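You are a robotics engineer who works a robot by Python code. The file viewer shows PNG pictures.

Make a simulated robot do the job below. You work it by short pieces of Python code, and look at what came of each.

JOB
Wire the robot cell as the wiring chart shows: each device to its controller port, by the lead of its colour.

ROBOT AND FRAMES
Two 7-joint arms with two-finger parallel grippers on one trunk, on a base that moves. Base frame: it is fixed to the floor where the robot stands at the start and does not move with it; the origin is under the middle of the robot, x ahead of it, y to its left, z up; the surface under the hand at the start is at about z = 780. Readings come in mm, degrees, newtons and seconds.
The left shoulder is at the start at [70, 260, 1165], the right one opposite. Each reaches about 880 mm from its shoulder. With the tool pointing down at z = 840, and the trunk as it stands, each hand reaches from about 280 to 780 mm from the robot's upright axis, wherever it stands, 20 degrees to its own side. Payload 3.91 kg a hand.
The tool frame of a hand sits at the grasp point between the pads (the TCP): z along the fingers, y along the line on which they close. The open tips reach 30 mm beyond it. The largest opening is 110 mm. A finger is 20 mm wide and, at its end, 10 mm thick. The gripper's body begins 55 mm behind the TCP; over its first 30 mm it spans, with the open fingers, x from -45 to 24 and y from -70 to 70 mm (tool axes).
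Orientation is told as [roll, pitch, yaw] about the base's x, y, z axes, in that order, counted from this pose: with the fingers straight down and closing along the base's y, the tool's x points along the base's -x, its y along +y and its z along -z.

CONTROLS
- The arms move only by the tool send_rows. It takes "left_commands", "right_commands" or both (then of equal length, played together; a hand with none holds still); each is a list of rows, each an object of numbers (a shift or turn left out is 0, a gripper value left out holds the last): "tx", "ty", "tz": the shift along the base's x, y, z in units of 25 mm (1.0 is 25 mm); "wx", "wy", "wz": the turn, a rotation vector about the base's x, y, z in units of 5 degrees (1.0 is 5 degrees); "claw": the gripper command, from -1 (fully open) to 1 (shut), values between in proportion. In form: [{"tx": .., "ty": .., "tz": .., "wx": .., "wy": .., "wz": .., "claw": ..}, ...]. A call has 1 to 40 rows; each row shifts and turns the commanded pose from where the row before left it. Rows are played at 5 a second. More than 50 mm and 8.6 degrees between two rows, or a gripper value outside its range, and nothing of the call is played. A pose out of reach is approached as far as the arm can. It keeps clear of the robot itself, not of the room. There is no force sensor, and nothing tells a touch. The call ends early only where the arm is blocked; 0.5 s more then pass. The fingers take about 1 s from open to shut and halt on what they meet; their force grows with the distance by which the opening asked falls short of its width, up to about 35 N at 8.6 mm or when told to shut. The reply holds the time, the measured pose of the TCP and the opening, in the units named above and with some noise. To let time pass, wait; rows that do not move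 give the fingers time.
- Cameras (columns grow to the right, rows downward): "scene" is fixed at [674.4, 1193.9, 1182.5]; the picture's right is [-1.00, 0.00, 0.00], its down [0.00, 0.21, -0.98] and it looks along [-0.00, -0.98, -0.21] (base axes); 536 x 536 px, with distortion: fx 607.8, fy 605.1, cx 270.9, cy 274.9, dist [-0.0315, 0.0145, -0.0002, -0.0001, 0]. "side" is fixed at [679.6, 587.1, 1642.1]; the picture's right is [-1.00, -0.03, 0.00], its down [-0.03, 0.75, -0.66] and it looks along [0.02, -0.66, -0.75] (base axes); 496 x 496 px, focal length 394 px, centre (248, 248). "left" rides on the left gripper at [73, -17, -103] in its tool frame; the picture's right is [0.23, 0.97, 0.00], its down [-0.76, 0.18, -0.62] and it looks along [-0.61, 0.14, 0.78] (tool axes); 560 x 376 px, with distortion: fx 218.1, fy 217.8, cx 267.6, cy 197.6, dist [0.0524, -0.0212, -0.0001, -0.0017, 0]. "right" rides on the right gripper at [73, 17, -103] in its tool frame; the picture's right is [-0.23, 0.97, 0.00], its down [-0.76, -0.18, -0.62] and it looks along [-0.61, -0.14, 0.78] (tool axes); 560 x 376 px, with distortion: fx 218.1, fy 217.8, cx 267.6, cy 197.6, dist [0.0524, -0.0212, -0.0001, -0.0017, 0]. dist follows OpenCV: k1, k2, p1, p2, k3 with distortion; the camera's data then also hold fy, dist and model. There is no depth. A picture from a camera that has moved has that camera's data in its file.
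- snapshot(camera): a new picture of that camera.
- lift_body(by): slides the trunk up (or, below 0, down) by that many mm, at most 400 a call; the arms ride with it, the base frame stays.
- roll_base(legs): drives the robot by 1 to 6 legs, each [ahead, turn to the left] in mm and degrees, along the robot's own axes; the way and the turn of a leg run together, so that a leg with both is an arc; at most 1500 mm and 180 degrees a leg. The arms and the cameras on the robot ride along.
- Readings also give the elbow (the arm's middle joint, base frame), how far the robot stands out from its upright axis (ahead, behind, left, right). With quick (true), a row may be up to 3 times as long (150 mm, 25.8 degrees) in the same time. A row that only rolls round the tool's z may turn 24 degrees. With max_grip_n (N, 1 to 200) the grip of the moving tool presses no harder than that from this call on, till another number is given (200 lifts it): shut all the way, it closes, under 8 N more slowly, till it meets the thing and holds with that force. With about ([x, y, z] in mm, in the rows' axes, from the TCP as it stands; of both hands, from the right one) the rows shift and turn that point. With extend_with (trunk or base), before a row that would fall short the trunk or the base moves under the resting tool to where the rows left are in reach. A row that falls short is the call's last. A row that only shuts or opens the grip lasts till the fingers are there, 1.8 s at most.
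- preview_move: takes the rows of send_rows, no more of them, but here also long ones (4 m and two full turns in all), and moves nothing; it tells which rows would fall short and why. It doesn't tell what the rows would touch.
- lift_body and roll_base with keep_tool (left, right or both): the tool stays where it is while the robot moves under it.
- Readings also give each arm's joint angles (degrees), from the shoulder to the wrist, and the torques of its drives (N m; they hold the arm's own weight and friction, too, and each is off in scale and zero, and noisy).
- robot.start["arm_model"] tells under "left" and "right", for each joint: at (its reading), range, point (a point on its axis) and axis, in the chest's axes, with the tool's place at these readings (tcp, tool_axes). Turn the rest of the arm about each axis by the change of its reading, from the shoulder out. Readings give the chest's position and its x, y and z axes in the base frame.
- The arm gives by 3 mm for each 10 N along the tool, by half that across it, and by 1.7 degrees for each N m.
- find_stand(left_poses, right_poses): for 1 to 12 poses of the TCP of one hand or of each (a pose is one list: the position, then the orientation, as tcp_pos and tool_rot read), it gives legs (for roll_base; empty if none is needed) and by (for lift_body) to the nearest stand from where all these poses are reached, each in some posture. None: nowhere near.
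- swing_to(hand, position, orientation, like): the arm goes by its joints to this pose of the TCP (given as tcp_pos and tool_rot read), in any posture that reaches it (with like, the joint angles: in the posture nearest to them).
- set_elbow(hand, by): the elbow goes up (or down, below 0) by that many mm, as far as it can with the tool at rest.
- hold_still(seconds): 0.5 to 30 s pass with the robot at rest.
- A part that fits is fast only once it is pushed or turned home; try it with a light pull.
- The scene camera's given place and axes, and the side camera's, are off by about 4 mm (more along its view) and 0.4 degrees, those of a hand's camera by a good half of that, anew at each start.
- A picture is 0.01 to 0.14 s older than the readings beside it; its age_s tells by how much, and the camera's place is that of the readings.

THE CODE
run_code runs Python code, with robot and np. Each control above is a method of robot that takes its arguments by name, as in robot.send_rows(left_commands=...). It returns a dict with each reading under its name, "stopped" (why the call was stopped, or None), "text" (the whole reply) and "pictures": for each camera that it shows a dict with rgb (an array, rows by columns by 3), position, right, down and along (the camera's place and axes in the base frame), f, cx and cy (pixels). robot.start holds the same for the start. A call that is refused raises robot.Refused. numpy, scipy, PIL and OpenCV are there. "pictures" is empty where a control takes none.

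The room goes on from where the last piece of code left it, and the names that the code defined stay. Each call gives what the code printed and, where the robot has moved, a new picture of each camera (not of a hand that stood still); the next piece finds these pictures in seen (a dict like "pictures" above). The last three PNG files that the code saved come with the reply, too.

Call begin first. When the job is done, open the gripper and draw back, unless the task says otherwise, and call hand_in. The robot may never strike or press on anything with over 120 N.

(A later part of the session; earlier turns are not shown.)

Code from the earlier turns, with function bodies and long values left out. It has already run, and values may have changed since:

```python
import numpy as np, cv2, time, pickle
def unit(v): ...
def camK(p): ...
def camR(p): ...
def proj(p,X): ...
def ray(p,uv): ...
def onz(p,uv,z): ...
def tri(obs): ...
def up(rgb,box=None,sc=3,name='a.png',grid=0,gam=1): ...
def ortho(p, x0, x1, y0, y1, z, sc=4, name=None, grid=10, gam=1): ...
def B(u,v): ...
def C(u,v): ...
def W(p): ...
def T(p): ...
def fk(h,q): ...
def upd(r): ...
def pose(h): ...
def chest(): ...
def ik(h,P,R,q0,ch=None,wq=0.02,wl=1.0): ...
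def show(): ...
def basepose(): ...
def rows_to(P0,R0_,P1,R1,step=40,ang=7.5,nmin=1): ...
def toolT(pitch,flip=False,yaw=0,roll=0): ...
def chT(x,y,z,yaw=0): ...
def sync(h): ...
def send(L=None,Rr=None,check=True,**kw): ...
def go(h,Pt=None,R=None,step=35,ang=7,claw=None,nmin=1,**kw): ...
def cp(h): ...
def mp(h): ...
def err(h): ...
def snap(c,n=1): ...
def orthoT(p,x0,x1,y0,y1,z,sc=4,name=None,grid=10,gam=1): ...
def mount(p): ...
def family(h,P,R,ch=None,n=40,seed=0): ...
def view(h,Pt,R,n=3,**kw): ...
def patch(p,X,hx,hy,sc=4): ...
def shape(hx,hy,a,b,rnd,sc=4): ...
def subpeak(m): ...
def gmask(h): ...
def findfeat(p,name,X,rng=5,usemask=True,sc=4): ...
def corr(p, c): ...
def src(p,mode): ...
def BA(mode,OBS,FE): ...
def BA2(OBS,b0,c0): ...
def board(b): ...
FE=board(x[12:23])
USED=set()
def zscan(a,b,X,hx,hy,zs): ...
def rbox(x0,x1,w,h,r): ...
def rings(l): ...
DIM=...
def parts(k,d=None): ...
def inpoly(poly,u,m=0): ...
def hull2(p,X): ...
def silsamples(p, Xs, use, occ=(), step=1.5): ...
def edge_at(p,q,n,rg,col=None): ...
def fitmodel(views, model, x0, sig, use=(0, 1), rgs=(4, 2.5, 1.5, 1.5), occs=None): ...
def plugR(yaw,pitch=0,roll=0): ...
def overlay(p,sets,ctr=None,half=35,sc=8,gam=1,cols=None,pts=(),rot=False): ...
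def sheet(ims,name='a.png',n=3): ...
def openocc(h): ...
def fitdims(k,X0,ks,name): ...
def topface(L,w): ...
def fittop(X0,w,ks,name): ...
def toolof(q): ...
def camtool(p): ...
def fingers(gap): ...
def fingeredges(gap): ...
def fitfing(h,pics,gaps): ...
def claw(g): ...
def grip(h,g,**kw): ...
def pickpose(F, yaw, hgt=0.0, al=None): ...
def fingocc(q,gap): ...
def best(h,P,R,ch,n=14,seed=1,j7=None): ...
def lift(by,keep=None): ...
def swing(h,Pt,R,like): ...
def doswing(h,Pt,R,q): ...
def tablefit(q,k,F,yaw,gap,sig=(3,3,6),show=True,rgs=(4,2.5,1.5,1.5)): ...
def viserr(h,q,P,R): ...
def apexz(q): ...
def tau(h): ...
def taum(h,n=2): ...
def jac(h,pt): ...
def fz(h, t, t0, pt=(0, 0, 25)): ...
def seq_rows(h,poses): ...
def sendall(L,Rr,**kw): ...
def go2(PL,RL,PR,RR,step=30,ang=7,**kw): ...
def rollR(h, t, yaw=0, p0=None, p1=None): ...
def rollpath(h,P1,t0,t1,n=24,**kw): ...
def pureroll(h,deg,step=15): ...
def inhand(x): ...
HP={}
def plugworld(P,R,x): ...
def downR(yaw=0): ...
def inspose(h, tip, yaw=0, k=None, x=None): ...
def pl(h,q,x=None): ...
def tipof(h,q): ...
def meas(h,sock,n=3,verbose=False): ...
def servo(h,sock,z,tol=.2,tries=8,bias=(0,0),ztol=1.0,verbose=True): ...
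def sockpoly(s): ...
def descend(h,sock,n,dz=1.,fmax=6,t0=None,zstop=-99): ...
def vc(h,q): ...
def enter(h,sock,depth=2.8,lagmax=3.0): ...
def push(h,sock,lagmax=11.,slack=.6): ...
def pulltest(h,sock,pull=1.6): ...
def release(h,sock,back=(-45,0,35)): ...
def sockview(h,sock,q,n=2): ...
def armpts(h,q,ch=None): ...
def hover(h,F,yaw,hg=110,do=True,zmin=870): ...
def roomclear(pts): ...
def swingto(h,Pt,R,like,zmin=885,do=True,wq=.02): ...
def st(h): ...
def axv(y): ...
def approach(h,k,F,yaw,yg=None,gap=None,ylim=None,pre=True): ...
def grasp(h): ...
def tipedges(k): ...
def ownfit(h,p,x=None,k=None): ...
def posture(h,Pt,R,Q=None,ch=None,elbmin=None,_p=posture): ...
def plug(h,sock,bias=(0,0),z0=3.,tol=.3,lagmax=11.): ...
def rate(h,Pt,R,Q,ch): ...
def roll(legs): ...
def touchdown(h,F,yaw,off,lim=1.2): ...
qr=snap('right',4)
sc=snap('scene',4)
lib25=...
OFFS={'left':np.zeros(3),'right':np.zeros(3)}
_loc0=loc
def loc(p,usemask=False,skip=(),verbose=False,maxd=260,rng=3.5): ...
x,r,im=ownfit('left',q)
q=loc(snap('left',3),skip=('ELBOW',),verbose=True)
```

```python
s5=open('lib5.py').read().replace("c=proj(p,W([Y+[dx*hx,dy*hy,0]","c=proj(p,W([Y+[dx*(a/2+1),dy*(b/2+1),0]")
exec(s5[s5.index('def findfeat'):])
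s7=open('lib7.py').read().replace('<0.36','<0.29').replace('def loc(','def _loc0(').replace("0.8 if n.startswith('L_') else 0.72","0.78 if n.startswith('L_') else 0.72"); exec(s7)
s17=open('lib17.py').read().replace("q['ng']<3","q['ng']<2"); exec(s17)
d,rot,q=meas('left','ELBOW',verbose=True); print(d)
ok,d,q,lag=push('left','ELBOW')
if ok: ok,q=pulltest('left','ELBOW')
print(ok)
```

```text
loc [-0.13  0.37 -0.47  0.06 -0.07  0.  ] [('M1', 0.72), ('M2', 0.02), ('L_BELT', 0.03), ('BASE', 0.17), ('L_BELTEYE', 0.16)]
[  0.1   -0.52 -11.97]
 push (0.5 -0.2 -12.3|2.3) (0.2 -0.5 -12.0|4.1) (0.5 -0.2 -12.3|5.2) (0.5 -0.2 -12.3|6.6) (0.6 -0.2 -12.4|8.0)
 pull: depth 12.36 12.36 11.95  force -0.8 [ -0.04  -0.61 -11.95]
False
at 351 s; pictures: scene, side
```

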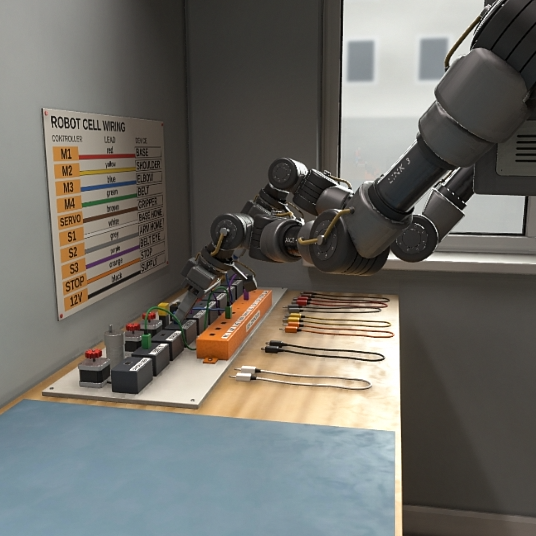

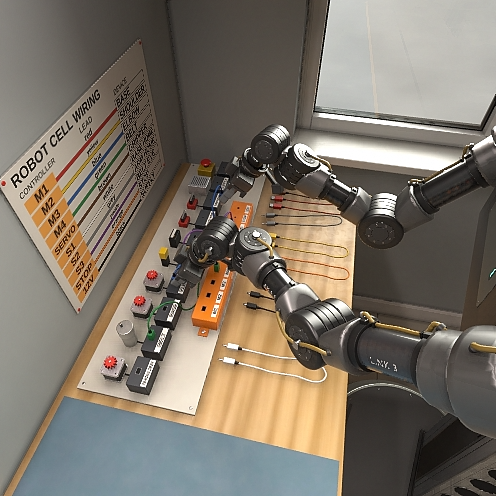

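```python
s7b=s7.replace("w=np.array([.6 if o[0].startswith('L_') else 1 for o in ob])[:,None]","w=np.array([(.7 if o[0].startswith('L_') else 1)*min(1,(np.linalg.norm(W(FE[o[0]])-pc['position'])/170)**1.5) for o in ob])[:,None]").replace("sum(e<.35 for n,e in good)","sum(e<.45 for n,e in good)").replace("loss='cauchy',f_scale=1.5","loss='cauchy',f_scale=2.5")
exec(s7b)
for i in range(2): d,rot,q=meas('left','ELBOW',verbose=True); print(d)
go('left',cp('left')-[0,0,3],check=False)
ok,q=pulltest('left','ELBOW',2.2); print(ok)
```

```text
loc [ 0.65  0.02 -0.75 -0.04  0.03 -0.06] [('M1', 0.52), ('M2', 0.26), ('L_BELT', 0.02), ('BASE', 0.21), ('L_BELTEYE', 0.14)]
[  0.12  -0.53 -12.04]
loc [ 0.4   0.02 -0.46 -0.04  0.02 -0.06] [('M1', 0.54), ('M2', 0.24), ('L_BELT', 0.01), ('BASE', 0.21), ('L_BELTEYE', 0.13)]
[  0.11  -0.53 -12.04]
 pull: depth 12.01 11.99 12.01  force 0.1 [  0.1   -0.56 -12.01]
True
at 352 s; pictures: scene, side
```

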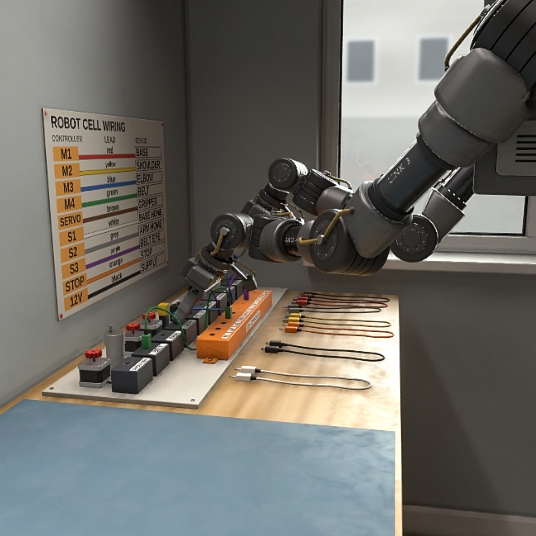

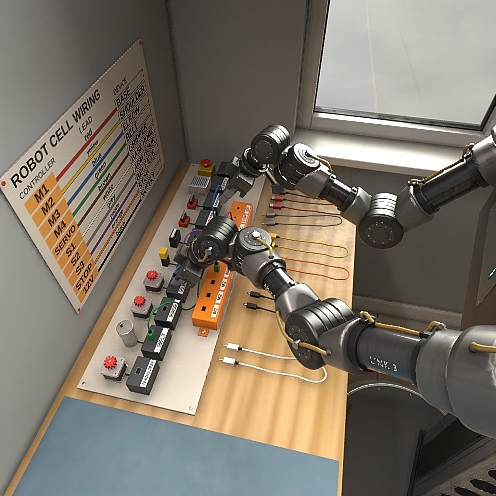

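```python
def release(h,sock,back=(-10,0,60)):
    grip(h,DIM[HP[h]['k']]['w']+8); USED.add(sock)
    go(h,cp(h)+[-9,0,18],step=7); go(h,cp(h)+back,step=15)
release('left','ELBOW'); q=snap('left',3); up(q['rgb'],(150,0,400,250),3,'a.png',gam=.7)
go('left',[800,200,990],step=25); go('left',[770,380,990],step=25); st('left')
PR,RR=inspose('right',[790,60,950]); go('right',PR,RR,step=20)
PR,RR=inspose('right',FE['M3']+[0,0,110]); go('right',PR,RR,step=20); st('right')
```

```text
left cmd [770. 380. 990.] q [  40.   28.  -60.  112.   67. -109.    6.] elb [ 556.  610. 1046.] grip 22.9 ch 1300 room 214 arms 245
right cmd [748. 144. 986.] q [ 34.  -8. -40.  92.  18. -93.  10.] elb [ 401.   23. 1004.] grip 14.6 ch 1300 room 234 arms 47
at 362 s; pictures: scene, right, left, side, a.png
```

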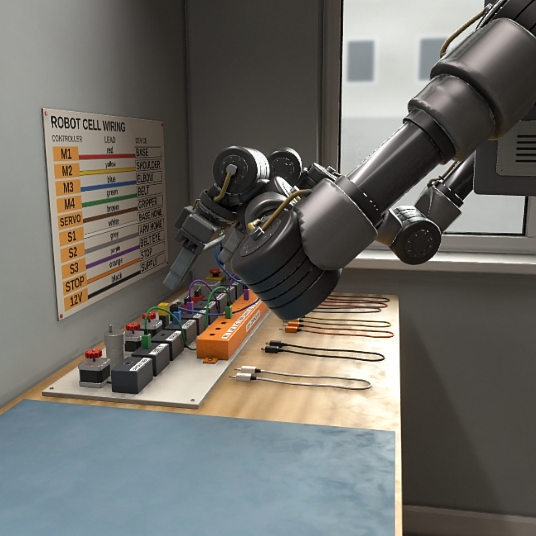

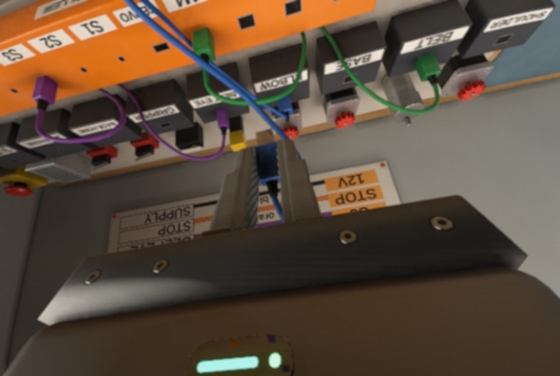

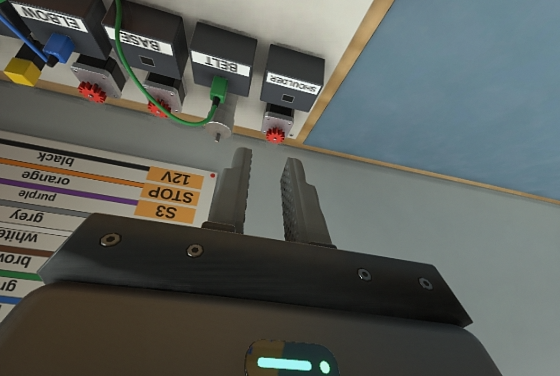

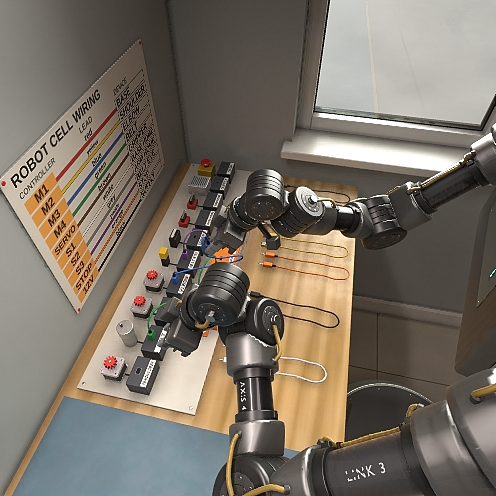

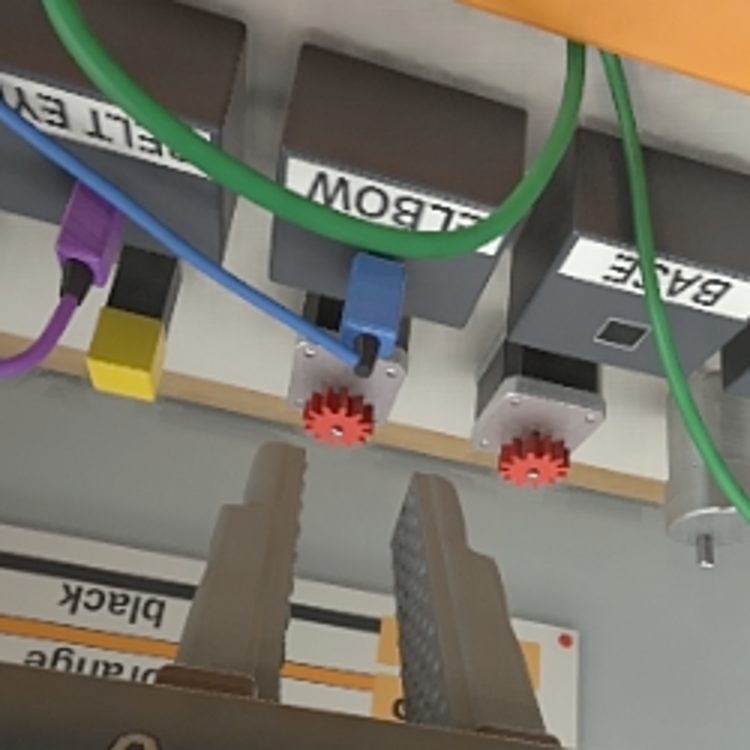

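```python
go('left',[770,370,960],toolT(33,False,-35),step=25); st('left')
ql=snap('left',3); sd_=snap('side',4); sc=snap('scene',4)
sheet([np.array(up(sd_['rgb'],(150,200,280,330),6,None)),np.array(up(sc['rgb'],(150,230,280,360),6,None,gam=.8))],'a.png')
```

```text
left cmd [770. 370. 960.] q [  19.   -8.    4.  111.   26. -100.  -49.] elb [426. 431. 956.] grip 22.9 ch 1300 room 203 arms 70
at 365 s; pictures: scene, left, side, a.png
```

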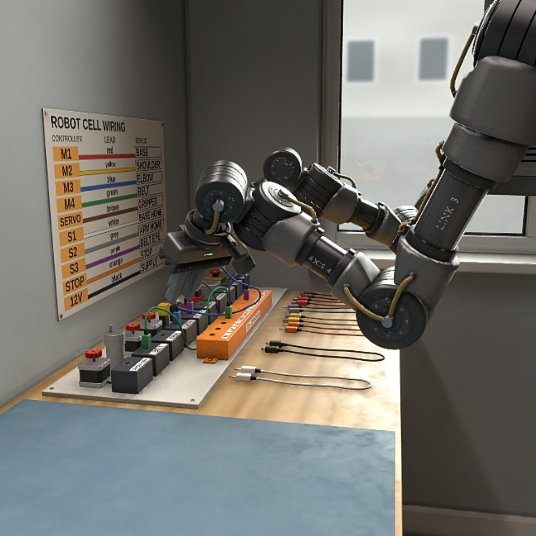

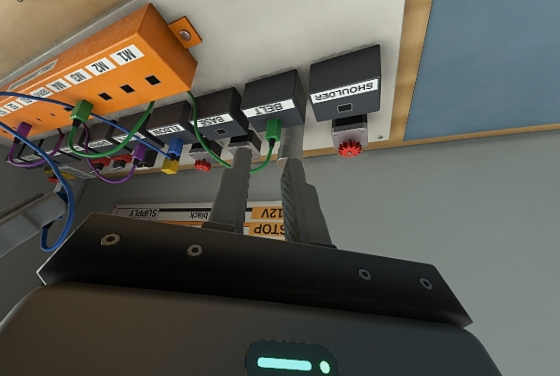

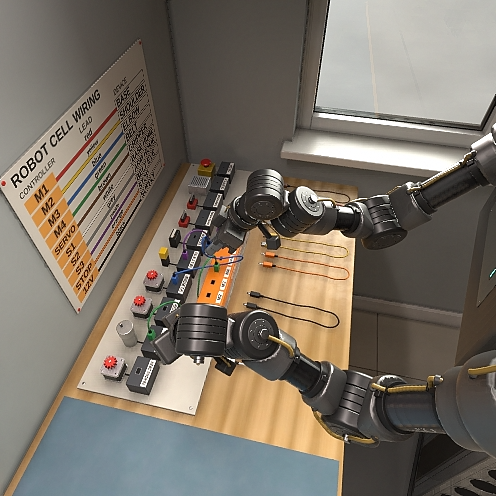

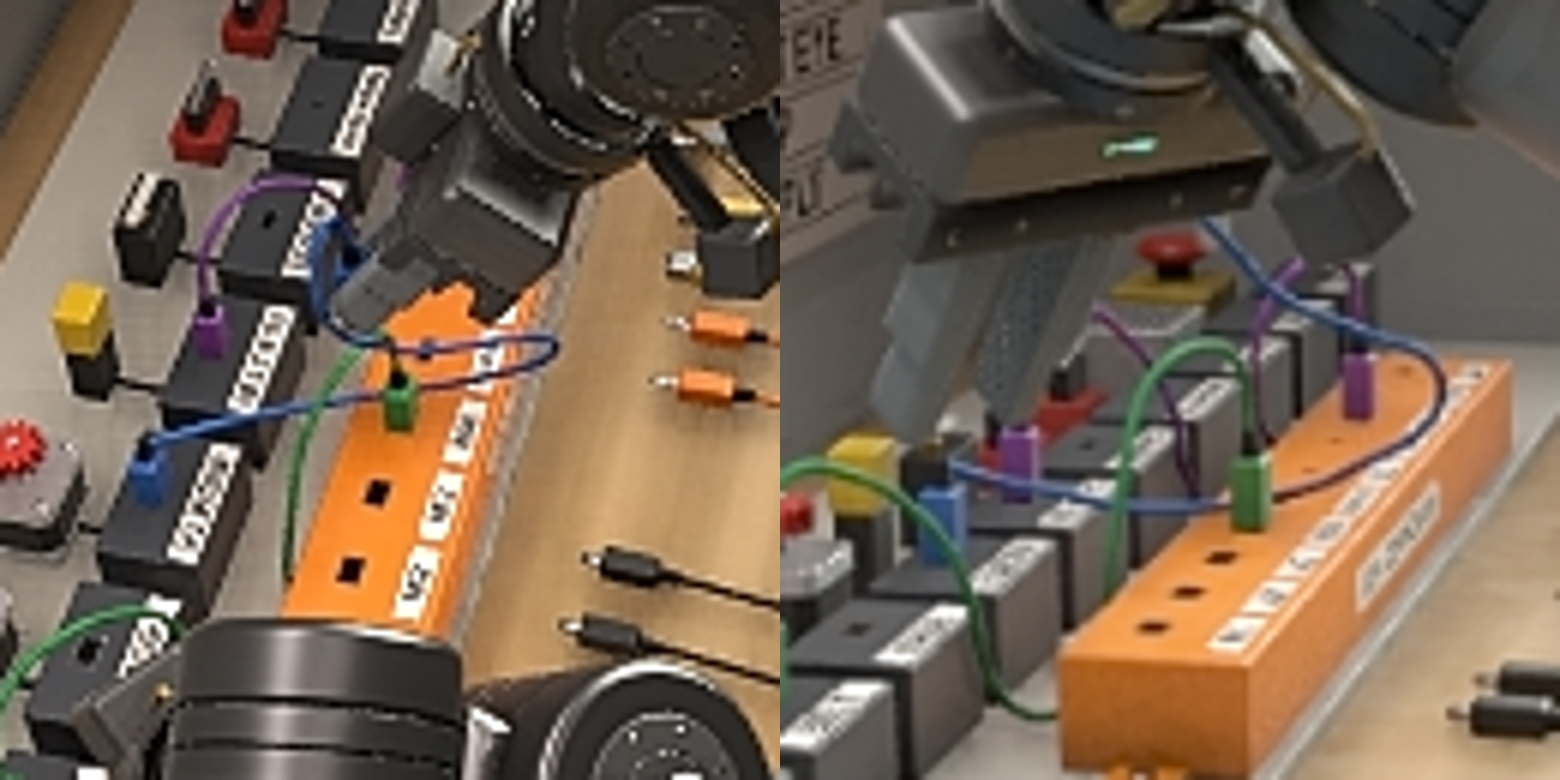

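```python
go('left',[760,430,980],toolT(33,False,-35),step=25)
PR,RR=inspose('right',[790,90,1030]); go('right',PR,RR,step=15); st('right')
PR,RR=inspose('right',[800,60,1060]); go('right',PR,RR,step=15); st('right'); upd(robot.hold_still(seconds=1))
def look(b1=(130,170,290,330),b2=(130,190,300,360),name='a.png'):
    sd_=snap('side',3); sc=snap('scene',3)
    sheet([np.array(up(sd_['rgb'],b1,760/(b1[2]-b1[0]),None)),np.array(up(sc['rgb'],b2,760/(b2[2]-b2[0]),None,gam=.8))],name)
look()
```

```text
right cmd [ 769.   90. 1077.] q [  42.   -9.  -29.   95.   16. -104.    2.] elb [ 439.   15. 1039.] grip 14.6 ch 1299 room 214 arms 200
right cmd [ 779.   60. 1107.] q [  43.  -15.   -9.   94.  -19. -106.   18.] elb [ 452.   43. 1054.] grip 14.6 ch 1299 room 204 arms 240
at 371 s; pictures: scene, right, left, side, a.png
```

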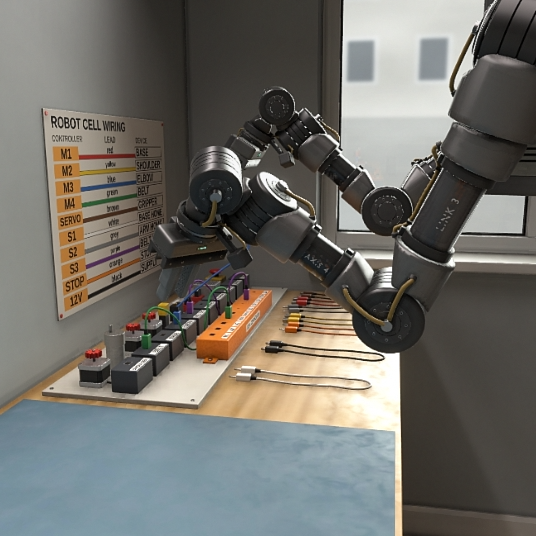

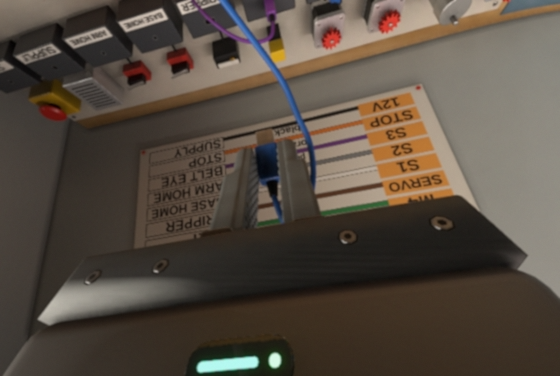

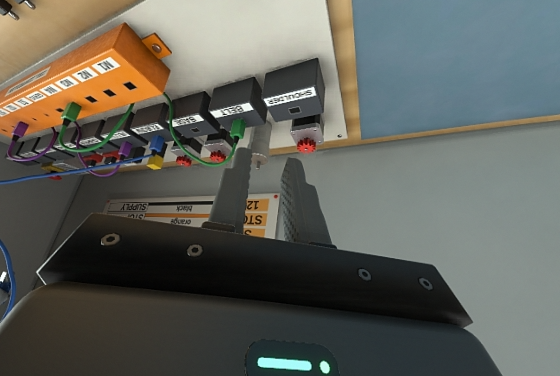

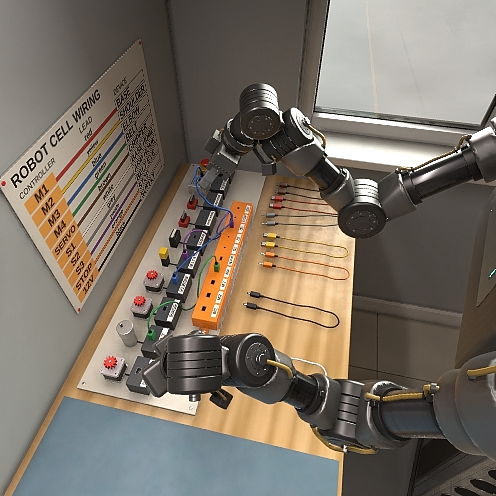

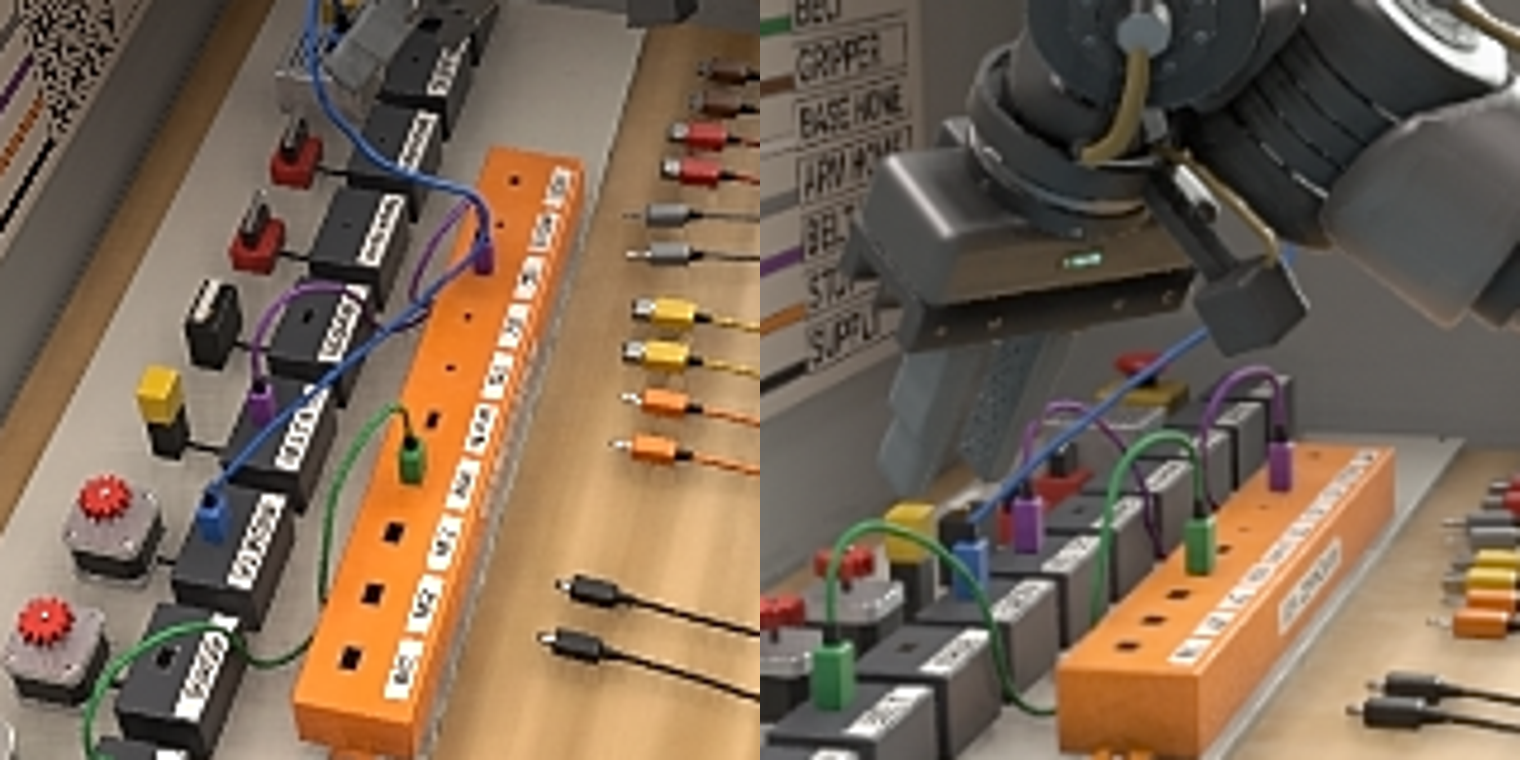

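```python
go('left',[740,500,990],toolT(33,False,-35),step=25)
PR,RR=inspose('right',[715,90,1000]); go('right',PR,RR,step=15); st('right')
sendall(None,pureroll('right',70,10)); st('right')
go('right',cp('right')+[0,90,-10],step=15); st('right'); upd(robot.hold_still(seconds=1))
look((130,150,310,330),(130,170,320,360))
```

```text
Traceback (most recent call last):
  File "code81", line 2, in <module>
    go('left',[740,500,990],toolT(33,False,-35),step=25)
    ~~^^^^^^^^^^^^^^^^^^^^^^^^^^^^^^^^^^^^^^^^^^^^^^^^^^
RuntimeError: PREVIEW: left hand would fall short: row 3 (row 3: the arm would meet the robot's body; short by 3.0 mm and 0.0 degrees; another posture of the arm reaches the last pose; with extend_with the robot looks for a place from which the rows are in reach)
at 371 s; pictures: scene, side
```

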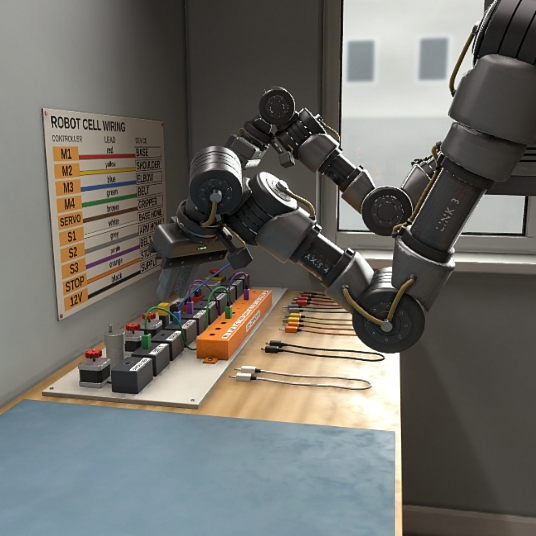

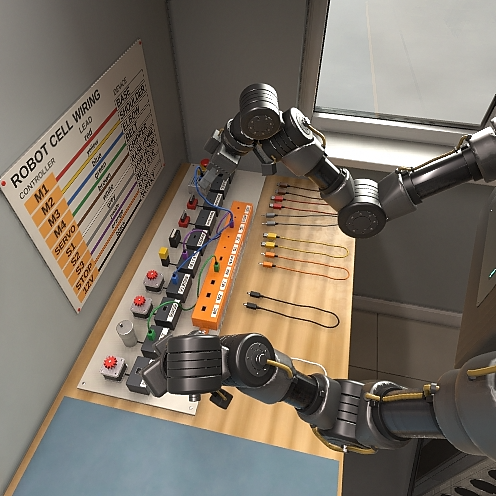

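```python
go('left',[790,490,990],toolT(33,False,-15),step=25); st('left')
PR,RR=inspose('right',[715,90,1000]); go('right',PR,RR,step=15); st('right')
sendall(None,pureroll('right',70,10)); st('right')
go('right',cp('right')+[0,70,-10],step=15); st('right'); upd(robot.hold_still(seconds=1))
look((130,150,310,330),(130,170,320,360))
```

```text
Traceback (most recent call last):
  File "code82", line 2, in <module>
    go('left',[790,490,990],toolT(33,False,-15),step=25); st('left')
    ~~^^^^^^^^^^^^^^^^^^^^^^^^^^^^^^^^^^^^^^^^^^^^^^^^^^
RuntimeError: PREVIEW: left hand would fall short: row 3 (row 3: the arm would meet the robot's body; short by 22.0 mm and 6.0 degrees; another posture of the arm reaches the last pose; with extend_with the robot looks for a place from which the rows are in reach)
at 371 s; pictures: scene, side
```

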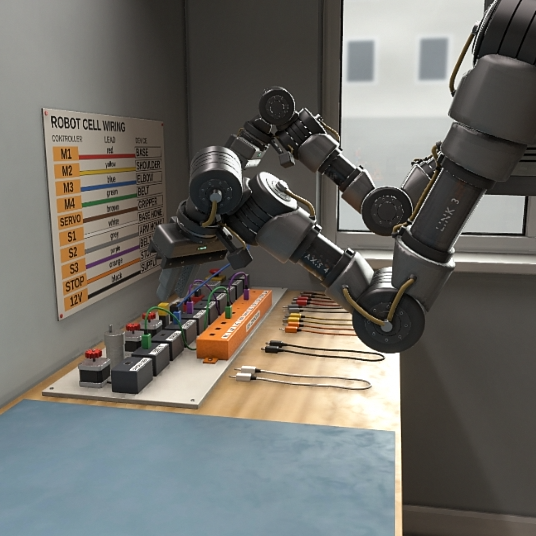

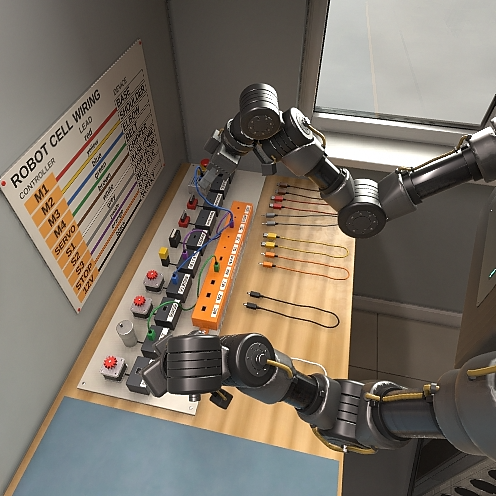

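```python
st('left')
hover('left',[700,520],-5,150,zmin=860)
PR,RR=inspose('right',[715,90,1000]); go('right',PR,RR,step=15); st('right')
sendall(None,pureroll('right',70,10)); st('right')
go('right',cp('right')+[0,70,-10],step=15); st('right'); upd(robot.hold_still(seconds=1))
look((130,150,310,330),(130,170,320,360))
```

```text
left cmd [760. 430. 980.] q [  20.   -6.   12.  116.   26. -108.  -56.] elb [435. 446. 955.] grip 22.9 ch 1299 room 213 arms 240
swing left [  83.   46. -134.  136.  -70.  -94.   15.] ikerr 0.0 low 880 overboard 939 gap 51 room 191
left cmd [665. 523. 954.] q [  80.   48. -130.  136.  -74.  -94.   16.] elb [ 612.  705. 1233.] grip 22.9 ch 1299 room 310 arms 343
Traceback (most recent call last):
  File "code83", line 4, in <module>
    PR,RR=inspose('right',[715,90,1000]); go('right',PR,RR,step=15); st('right')
                                          ~~^^^^^^^^^^^^^^^^^^^^^^^
RuntimeError: PREVIEW: right hand would fall short: row 4, 5, 6, 7, 8 (row 4: the arm would meet the robot's body; short by 6.0 mm and 0.0 degrees; another posture of the arm reaches the last pose; with extend_with the robot looks for a place from which the rows are in reach)
at 375 s; pictures: scene, left, side
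```

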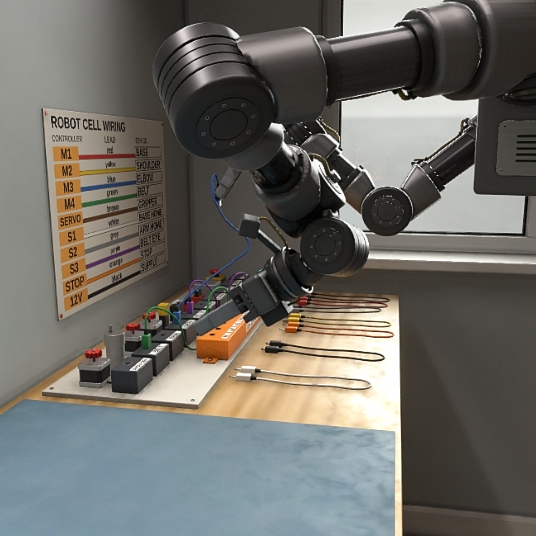

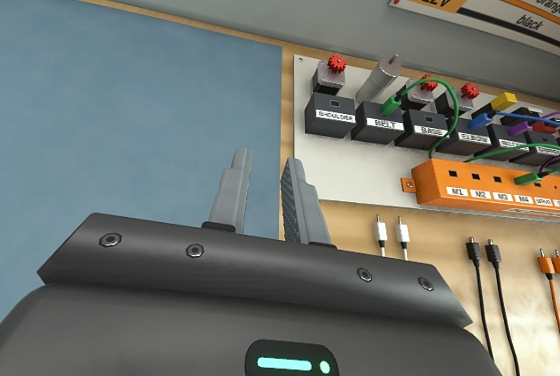

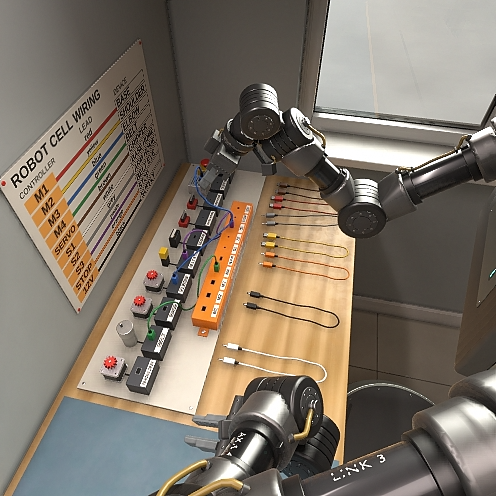

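```python
upd(robot.set_elbow(hand='right',by=50)); st('right')
r=upd(robot.roll_base(legs=[[0,12]],keep_tool='right')); print(r['stopped'],basepose(),err('right')); sync('left'); sync('right'); st('right')
PR,RR=inspose('right',[725,90,990]); go('right',PR,RR,step=15); st('right')
sendall(None,pureroll('right',70,10)); st('right')
go('right',cp('right')+[0,70,-10],step=15); st('right'); upd(robot.hold_still(seconds=1))
look((130,150,310,330),(130,170,320,360))
```

```text
right cmd [ 779.   60. 1107.] q [  43.  -15.   -9.   94.  -19. -106.   18.] elb [ 452.   43. 1055.] grip 14.6 ch 1299 room 204 arms 343
None (np.float64(157.2700098475489), np.float64(281.8620123438983), -12.899999999999999) (array([ 0.73,  1.31, -2.01]), array([-0.17, -0.1 ,  0.1 ]))
right cmd [ 779.   62. 1105.] q [  43.  -14.   -8.   95.  -19. -108.   17.] elb [ 456.   45. 1051.] grip 14.6 ch 1297 room 204 arms 345
right cmd [ 704.   90. 1037.] q [  28.  -11.  -18.  110.  -16. -107.   21.] elb [381.  41. 982.] grip 14.6 ch 1295 room 281 arms 288
right cmd [ 704.   90. 1037.] q [  31.   -5.  -28.  110.    4. -107.   83.] elb [388.   6. 986.] grip 14.6 ch 1295 room 268 arms 282
right cmd [ 704.  160. 1027.] q [  33.   -7.  -39.  105.    4. -105.   94.] elb [400.  19. 995.] grip 14.6 ch 1295 room 268 arms 214
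at 384 s; pictures: scene, right, left, side, a.png
```

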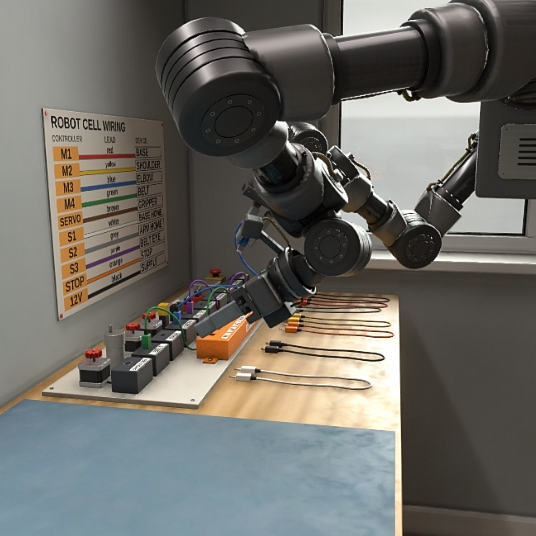

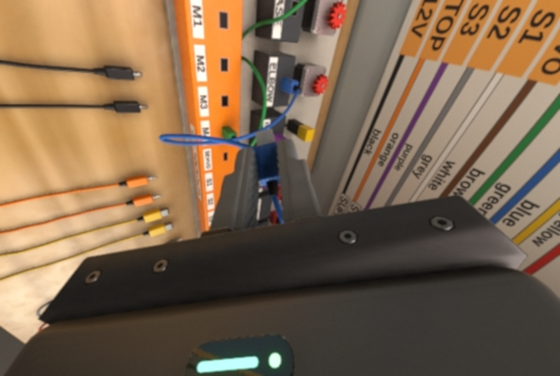

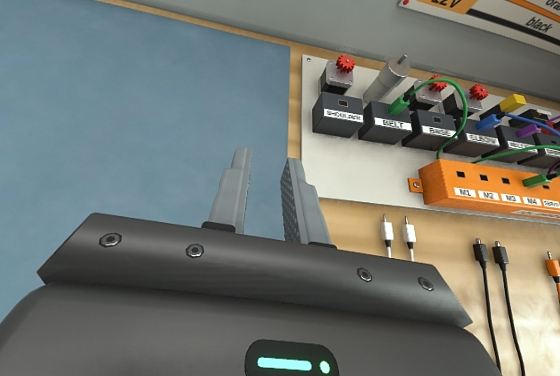

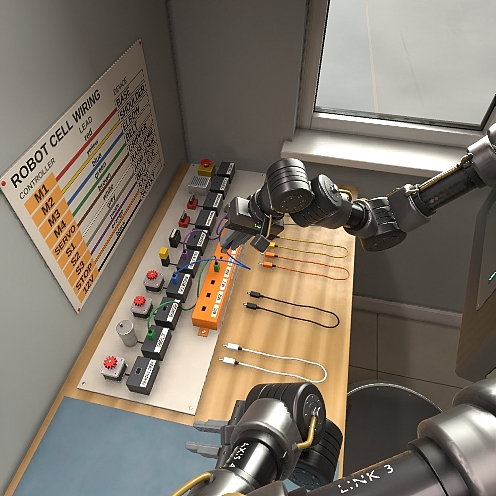

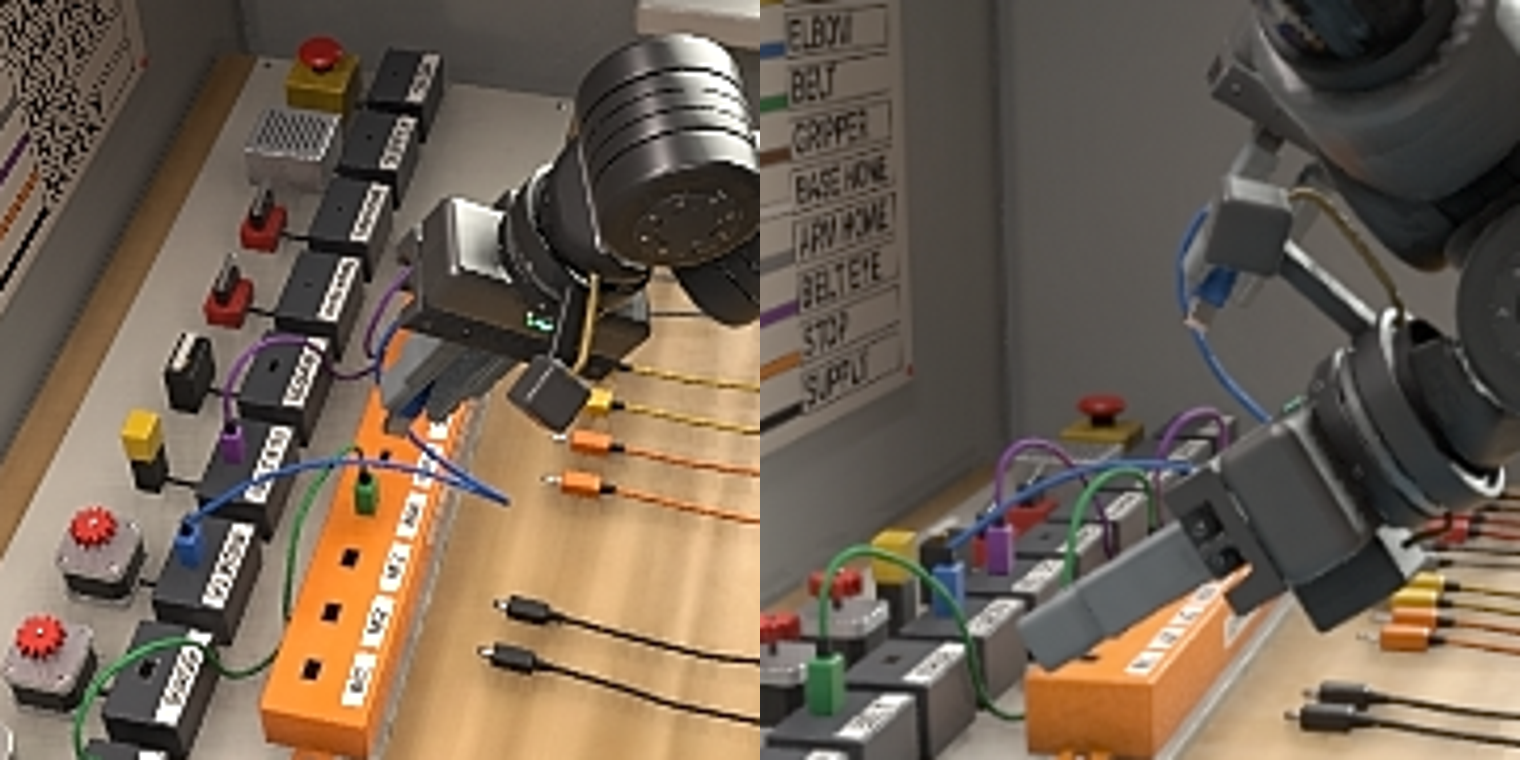

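```python
sendall(None,pureroll('right',-70,7)); st('right')
PR,RR=inspose('right',[765,150,965]); go('right',PR,RR,step=10); st('right'); upd(robot.hold_still(seconds=1))
look((130,170,310,350),(130,190,320,380))
```

```text
right cmd [ 704.  160. 1027.] q [  30.  -11.  -30.  105.  -18. -106.   35.] elb [391.  47. 990.] grip 14.6 ch 1295 room 280 arms 220
right cmd [ 744.  150. 1012.] q [ 34. -11. -28.  96. -17. -99.  34.] elb [ 408.   39. 1002.] grip 14.6 ch 1295 room 240 arms 237
at 388 s; pictures: scene, right, side, a.png
```

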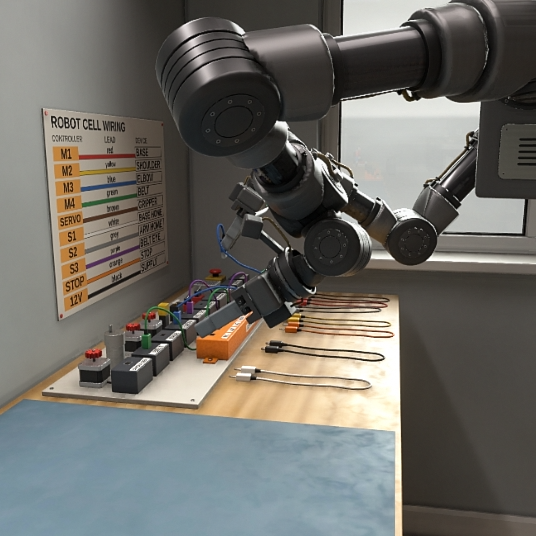

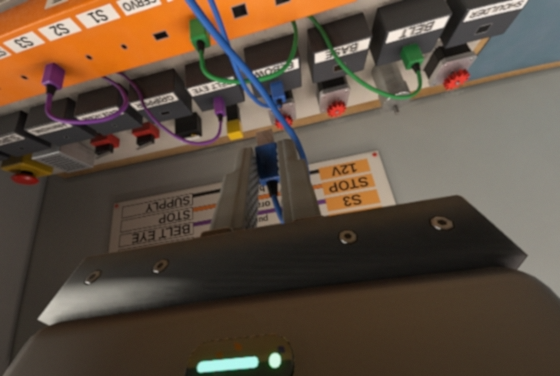

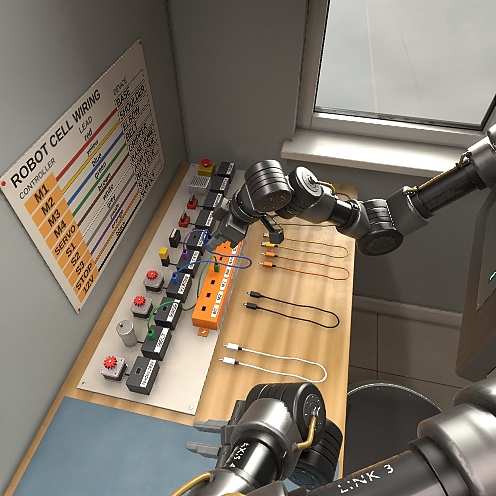

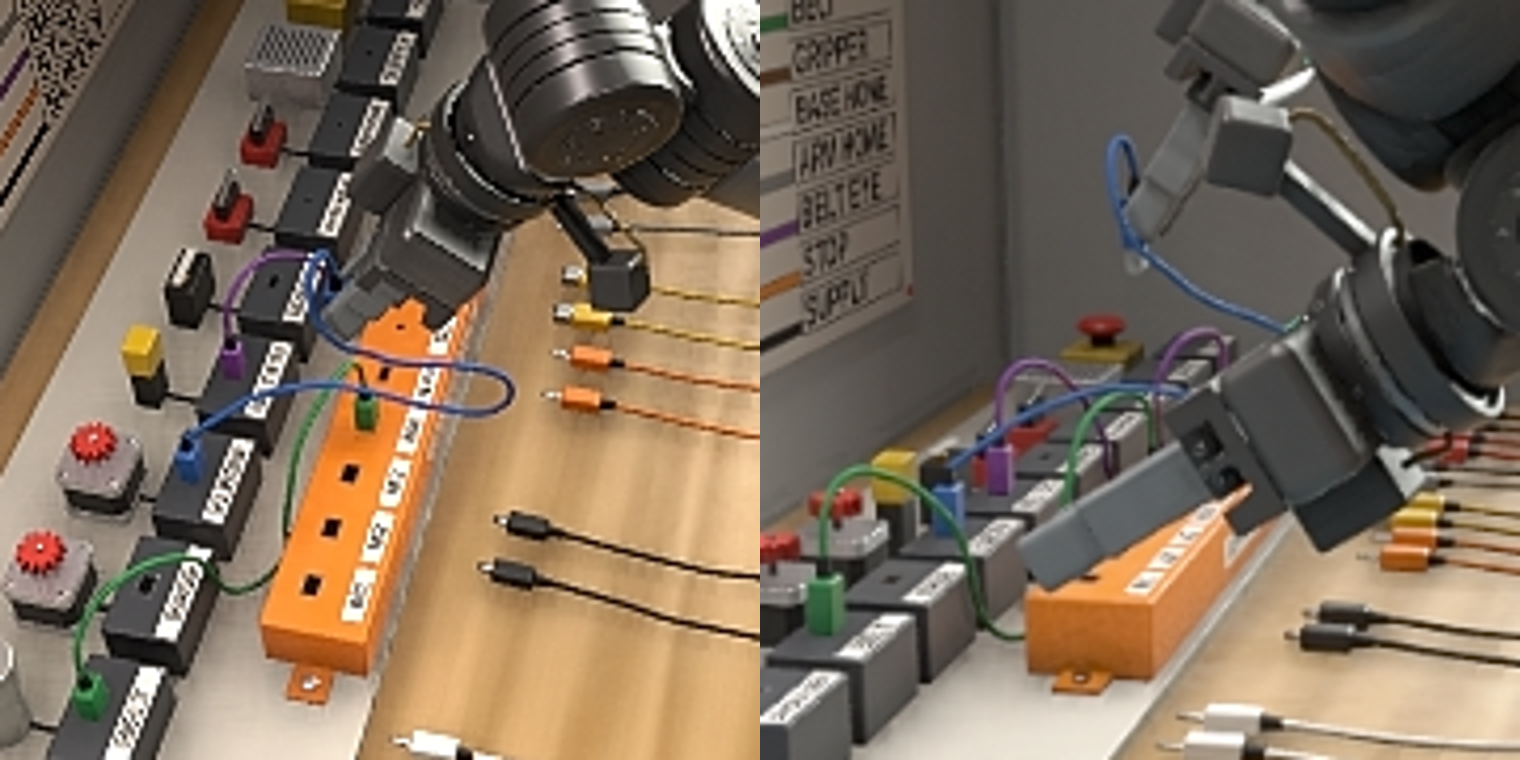

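```python
PR,RR=inspose('right',[700,120,970]); go('right',PR,RR,step=12); st('right')
roll([[0,17]]); st('right')
upd(robot.set_elbow(hand='right',by=40)); st('right')
PR,RR=inspose('right',[650,290,920],5); go('right',PR,RR,step=12); st('right'); upd(robot.hold_still(seconds=1))
look((130,200,310,380),(130,210,320,400))
```

```text
right cmd [ 679.  120. 1017.] q [  24.  -10.  -23.  112.  -20. -107.   30.] elb [358.  44. 970.] grip 14.6 ch 1296 room 307 arms 247
base [158.2 282.2   3.7] None
right cmd [ 701.  277. 1017.] q [  24.  -10.  -23.  112.  -20. -107.   30.] elb [418. 113. 970.] grip 14.6 ch 1296 room 284 arms 248
right cmd [ 701.  277. 1017.] q [  34.    4.  -49.  112.   29. -107.   11.] elb [476.  40. 996.] grip 14.6 ch 1297 room 282 arms 248
right cmd [629. 288. 967.] q [  38.   10.  -72.  117.   24. -110.   48.] elb [ 487.    3. 1005.] grip 14.6 ch 1297 room 333 arms 193
at 396 s; pictures: scene, right, left, side, a.png
```

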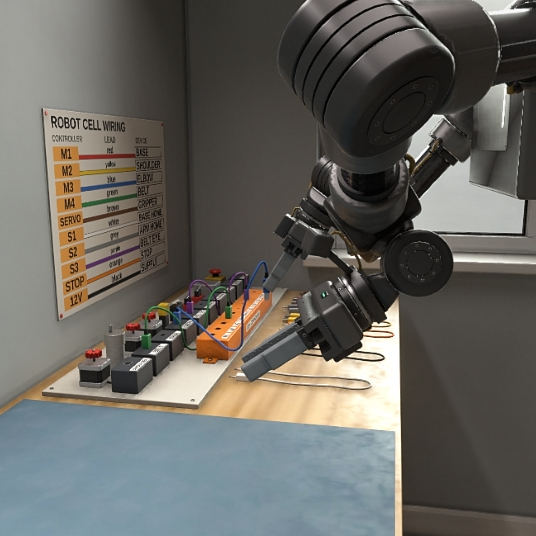

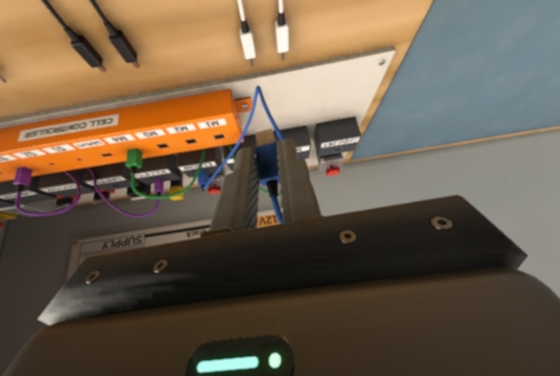

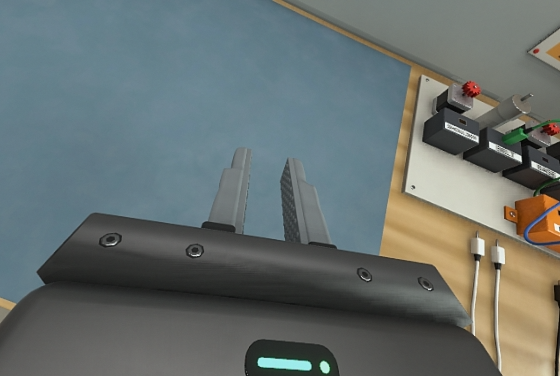

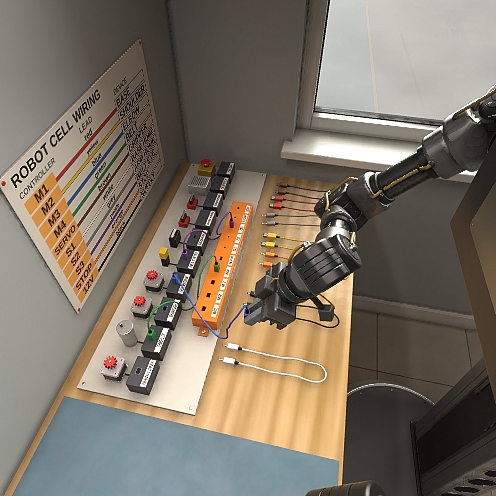

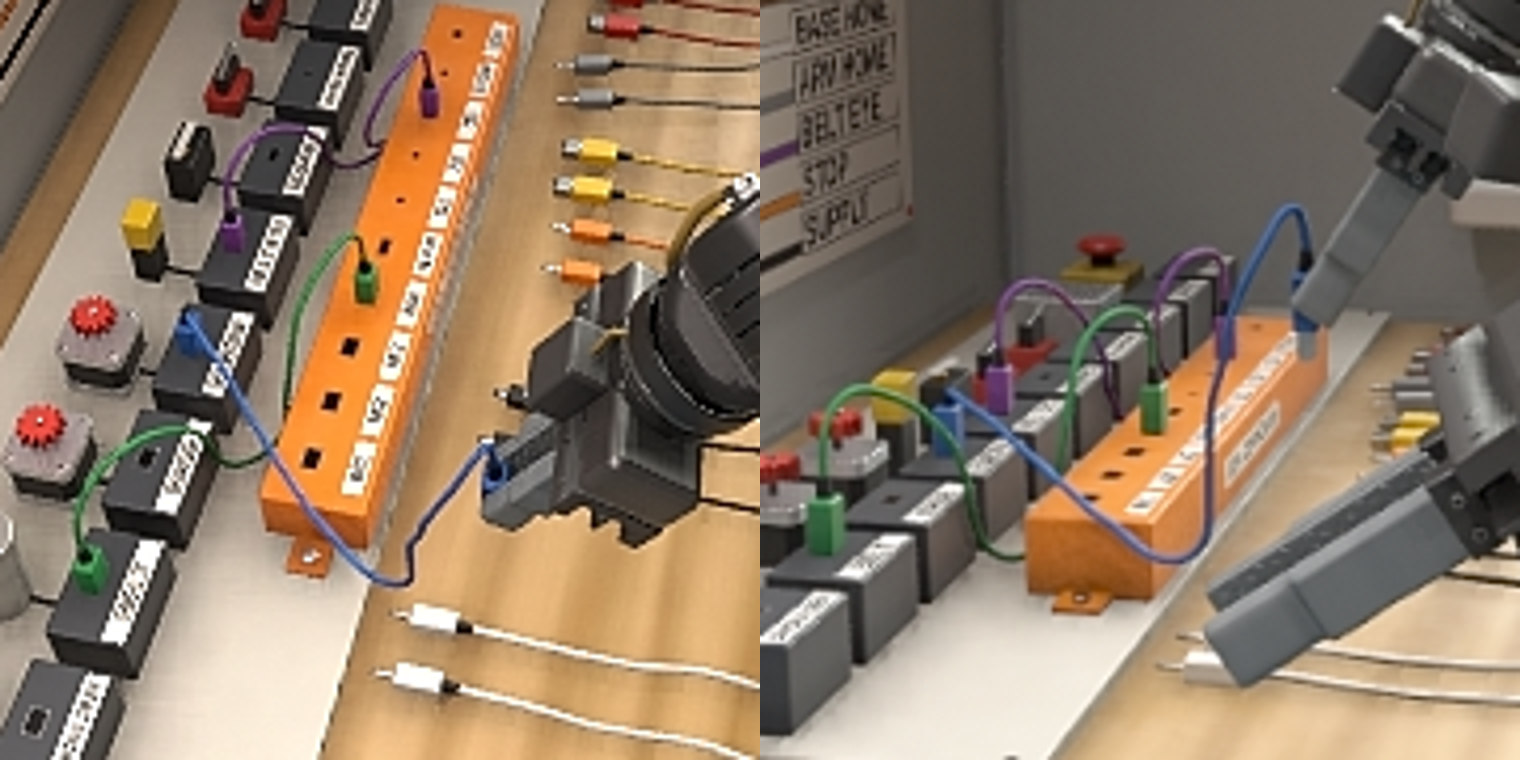

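```python
for tip in([720,330,930],[790,320,935],[800,240,935],[785,160,925]):
    PR,RR=inspose('right',tip,0); go('right',PR,RR,step=12)
st('right'); upd(robot.hold_still(seconds=1))
look((120,200,300,380),(110,210,300,400))
```

```text
right cmd [764. 160. 972.] q [ 29.   9. -35. 106.  23. -99.  15.] elb [454.  -4. 980.] grip 14.6 ch 1297 room 219 arms 363
at 405 s; pictures: scene, right, side, a.png
```

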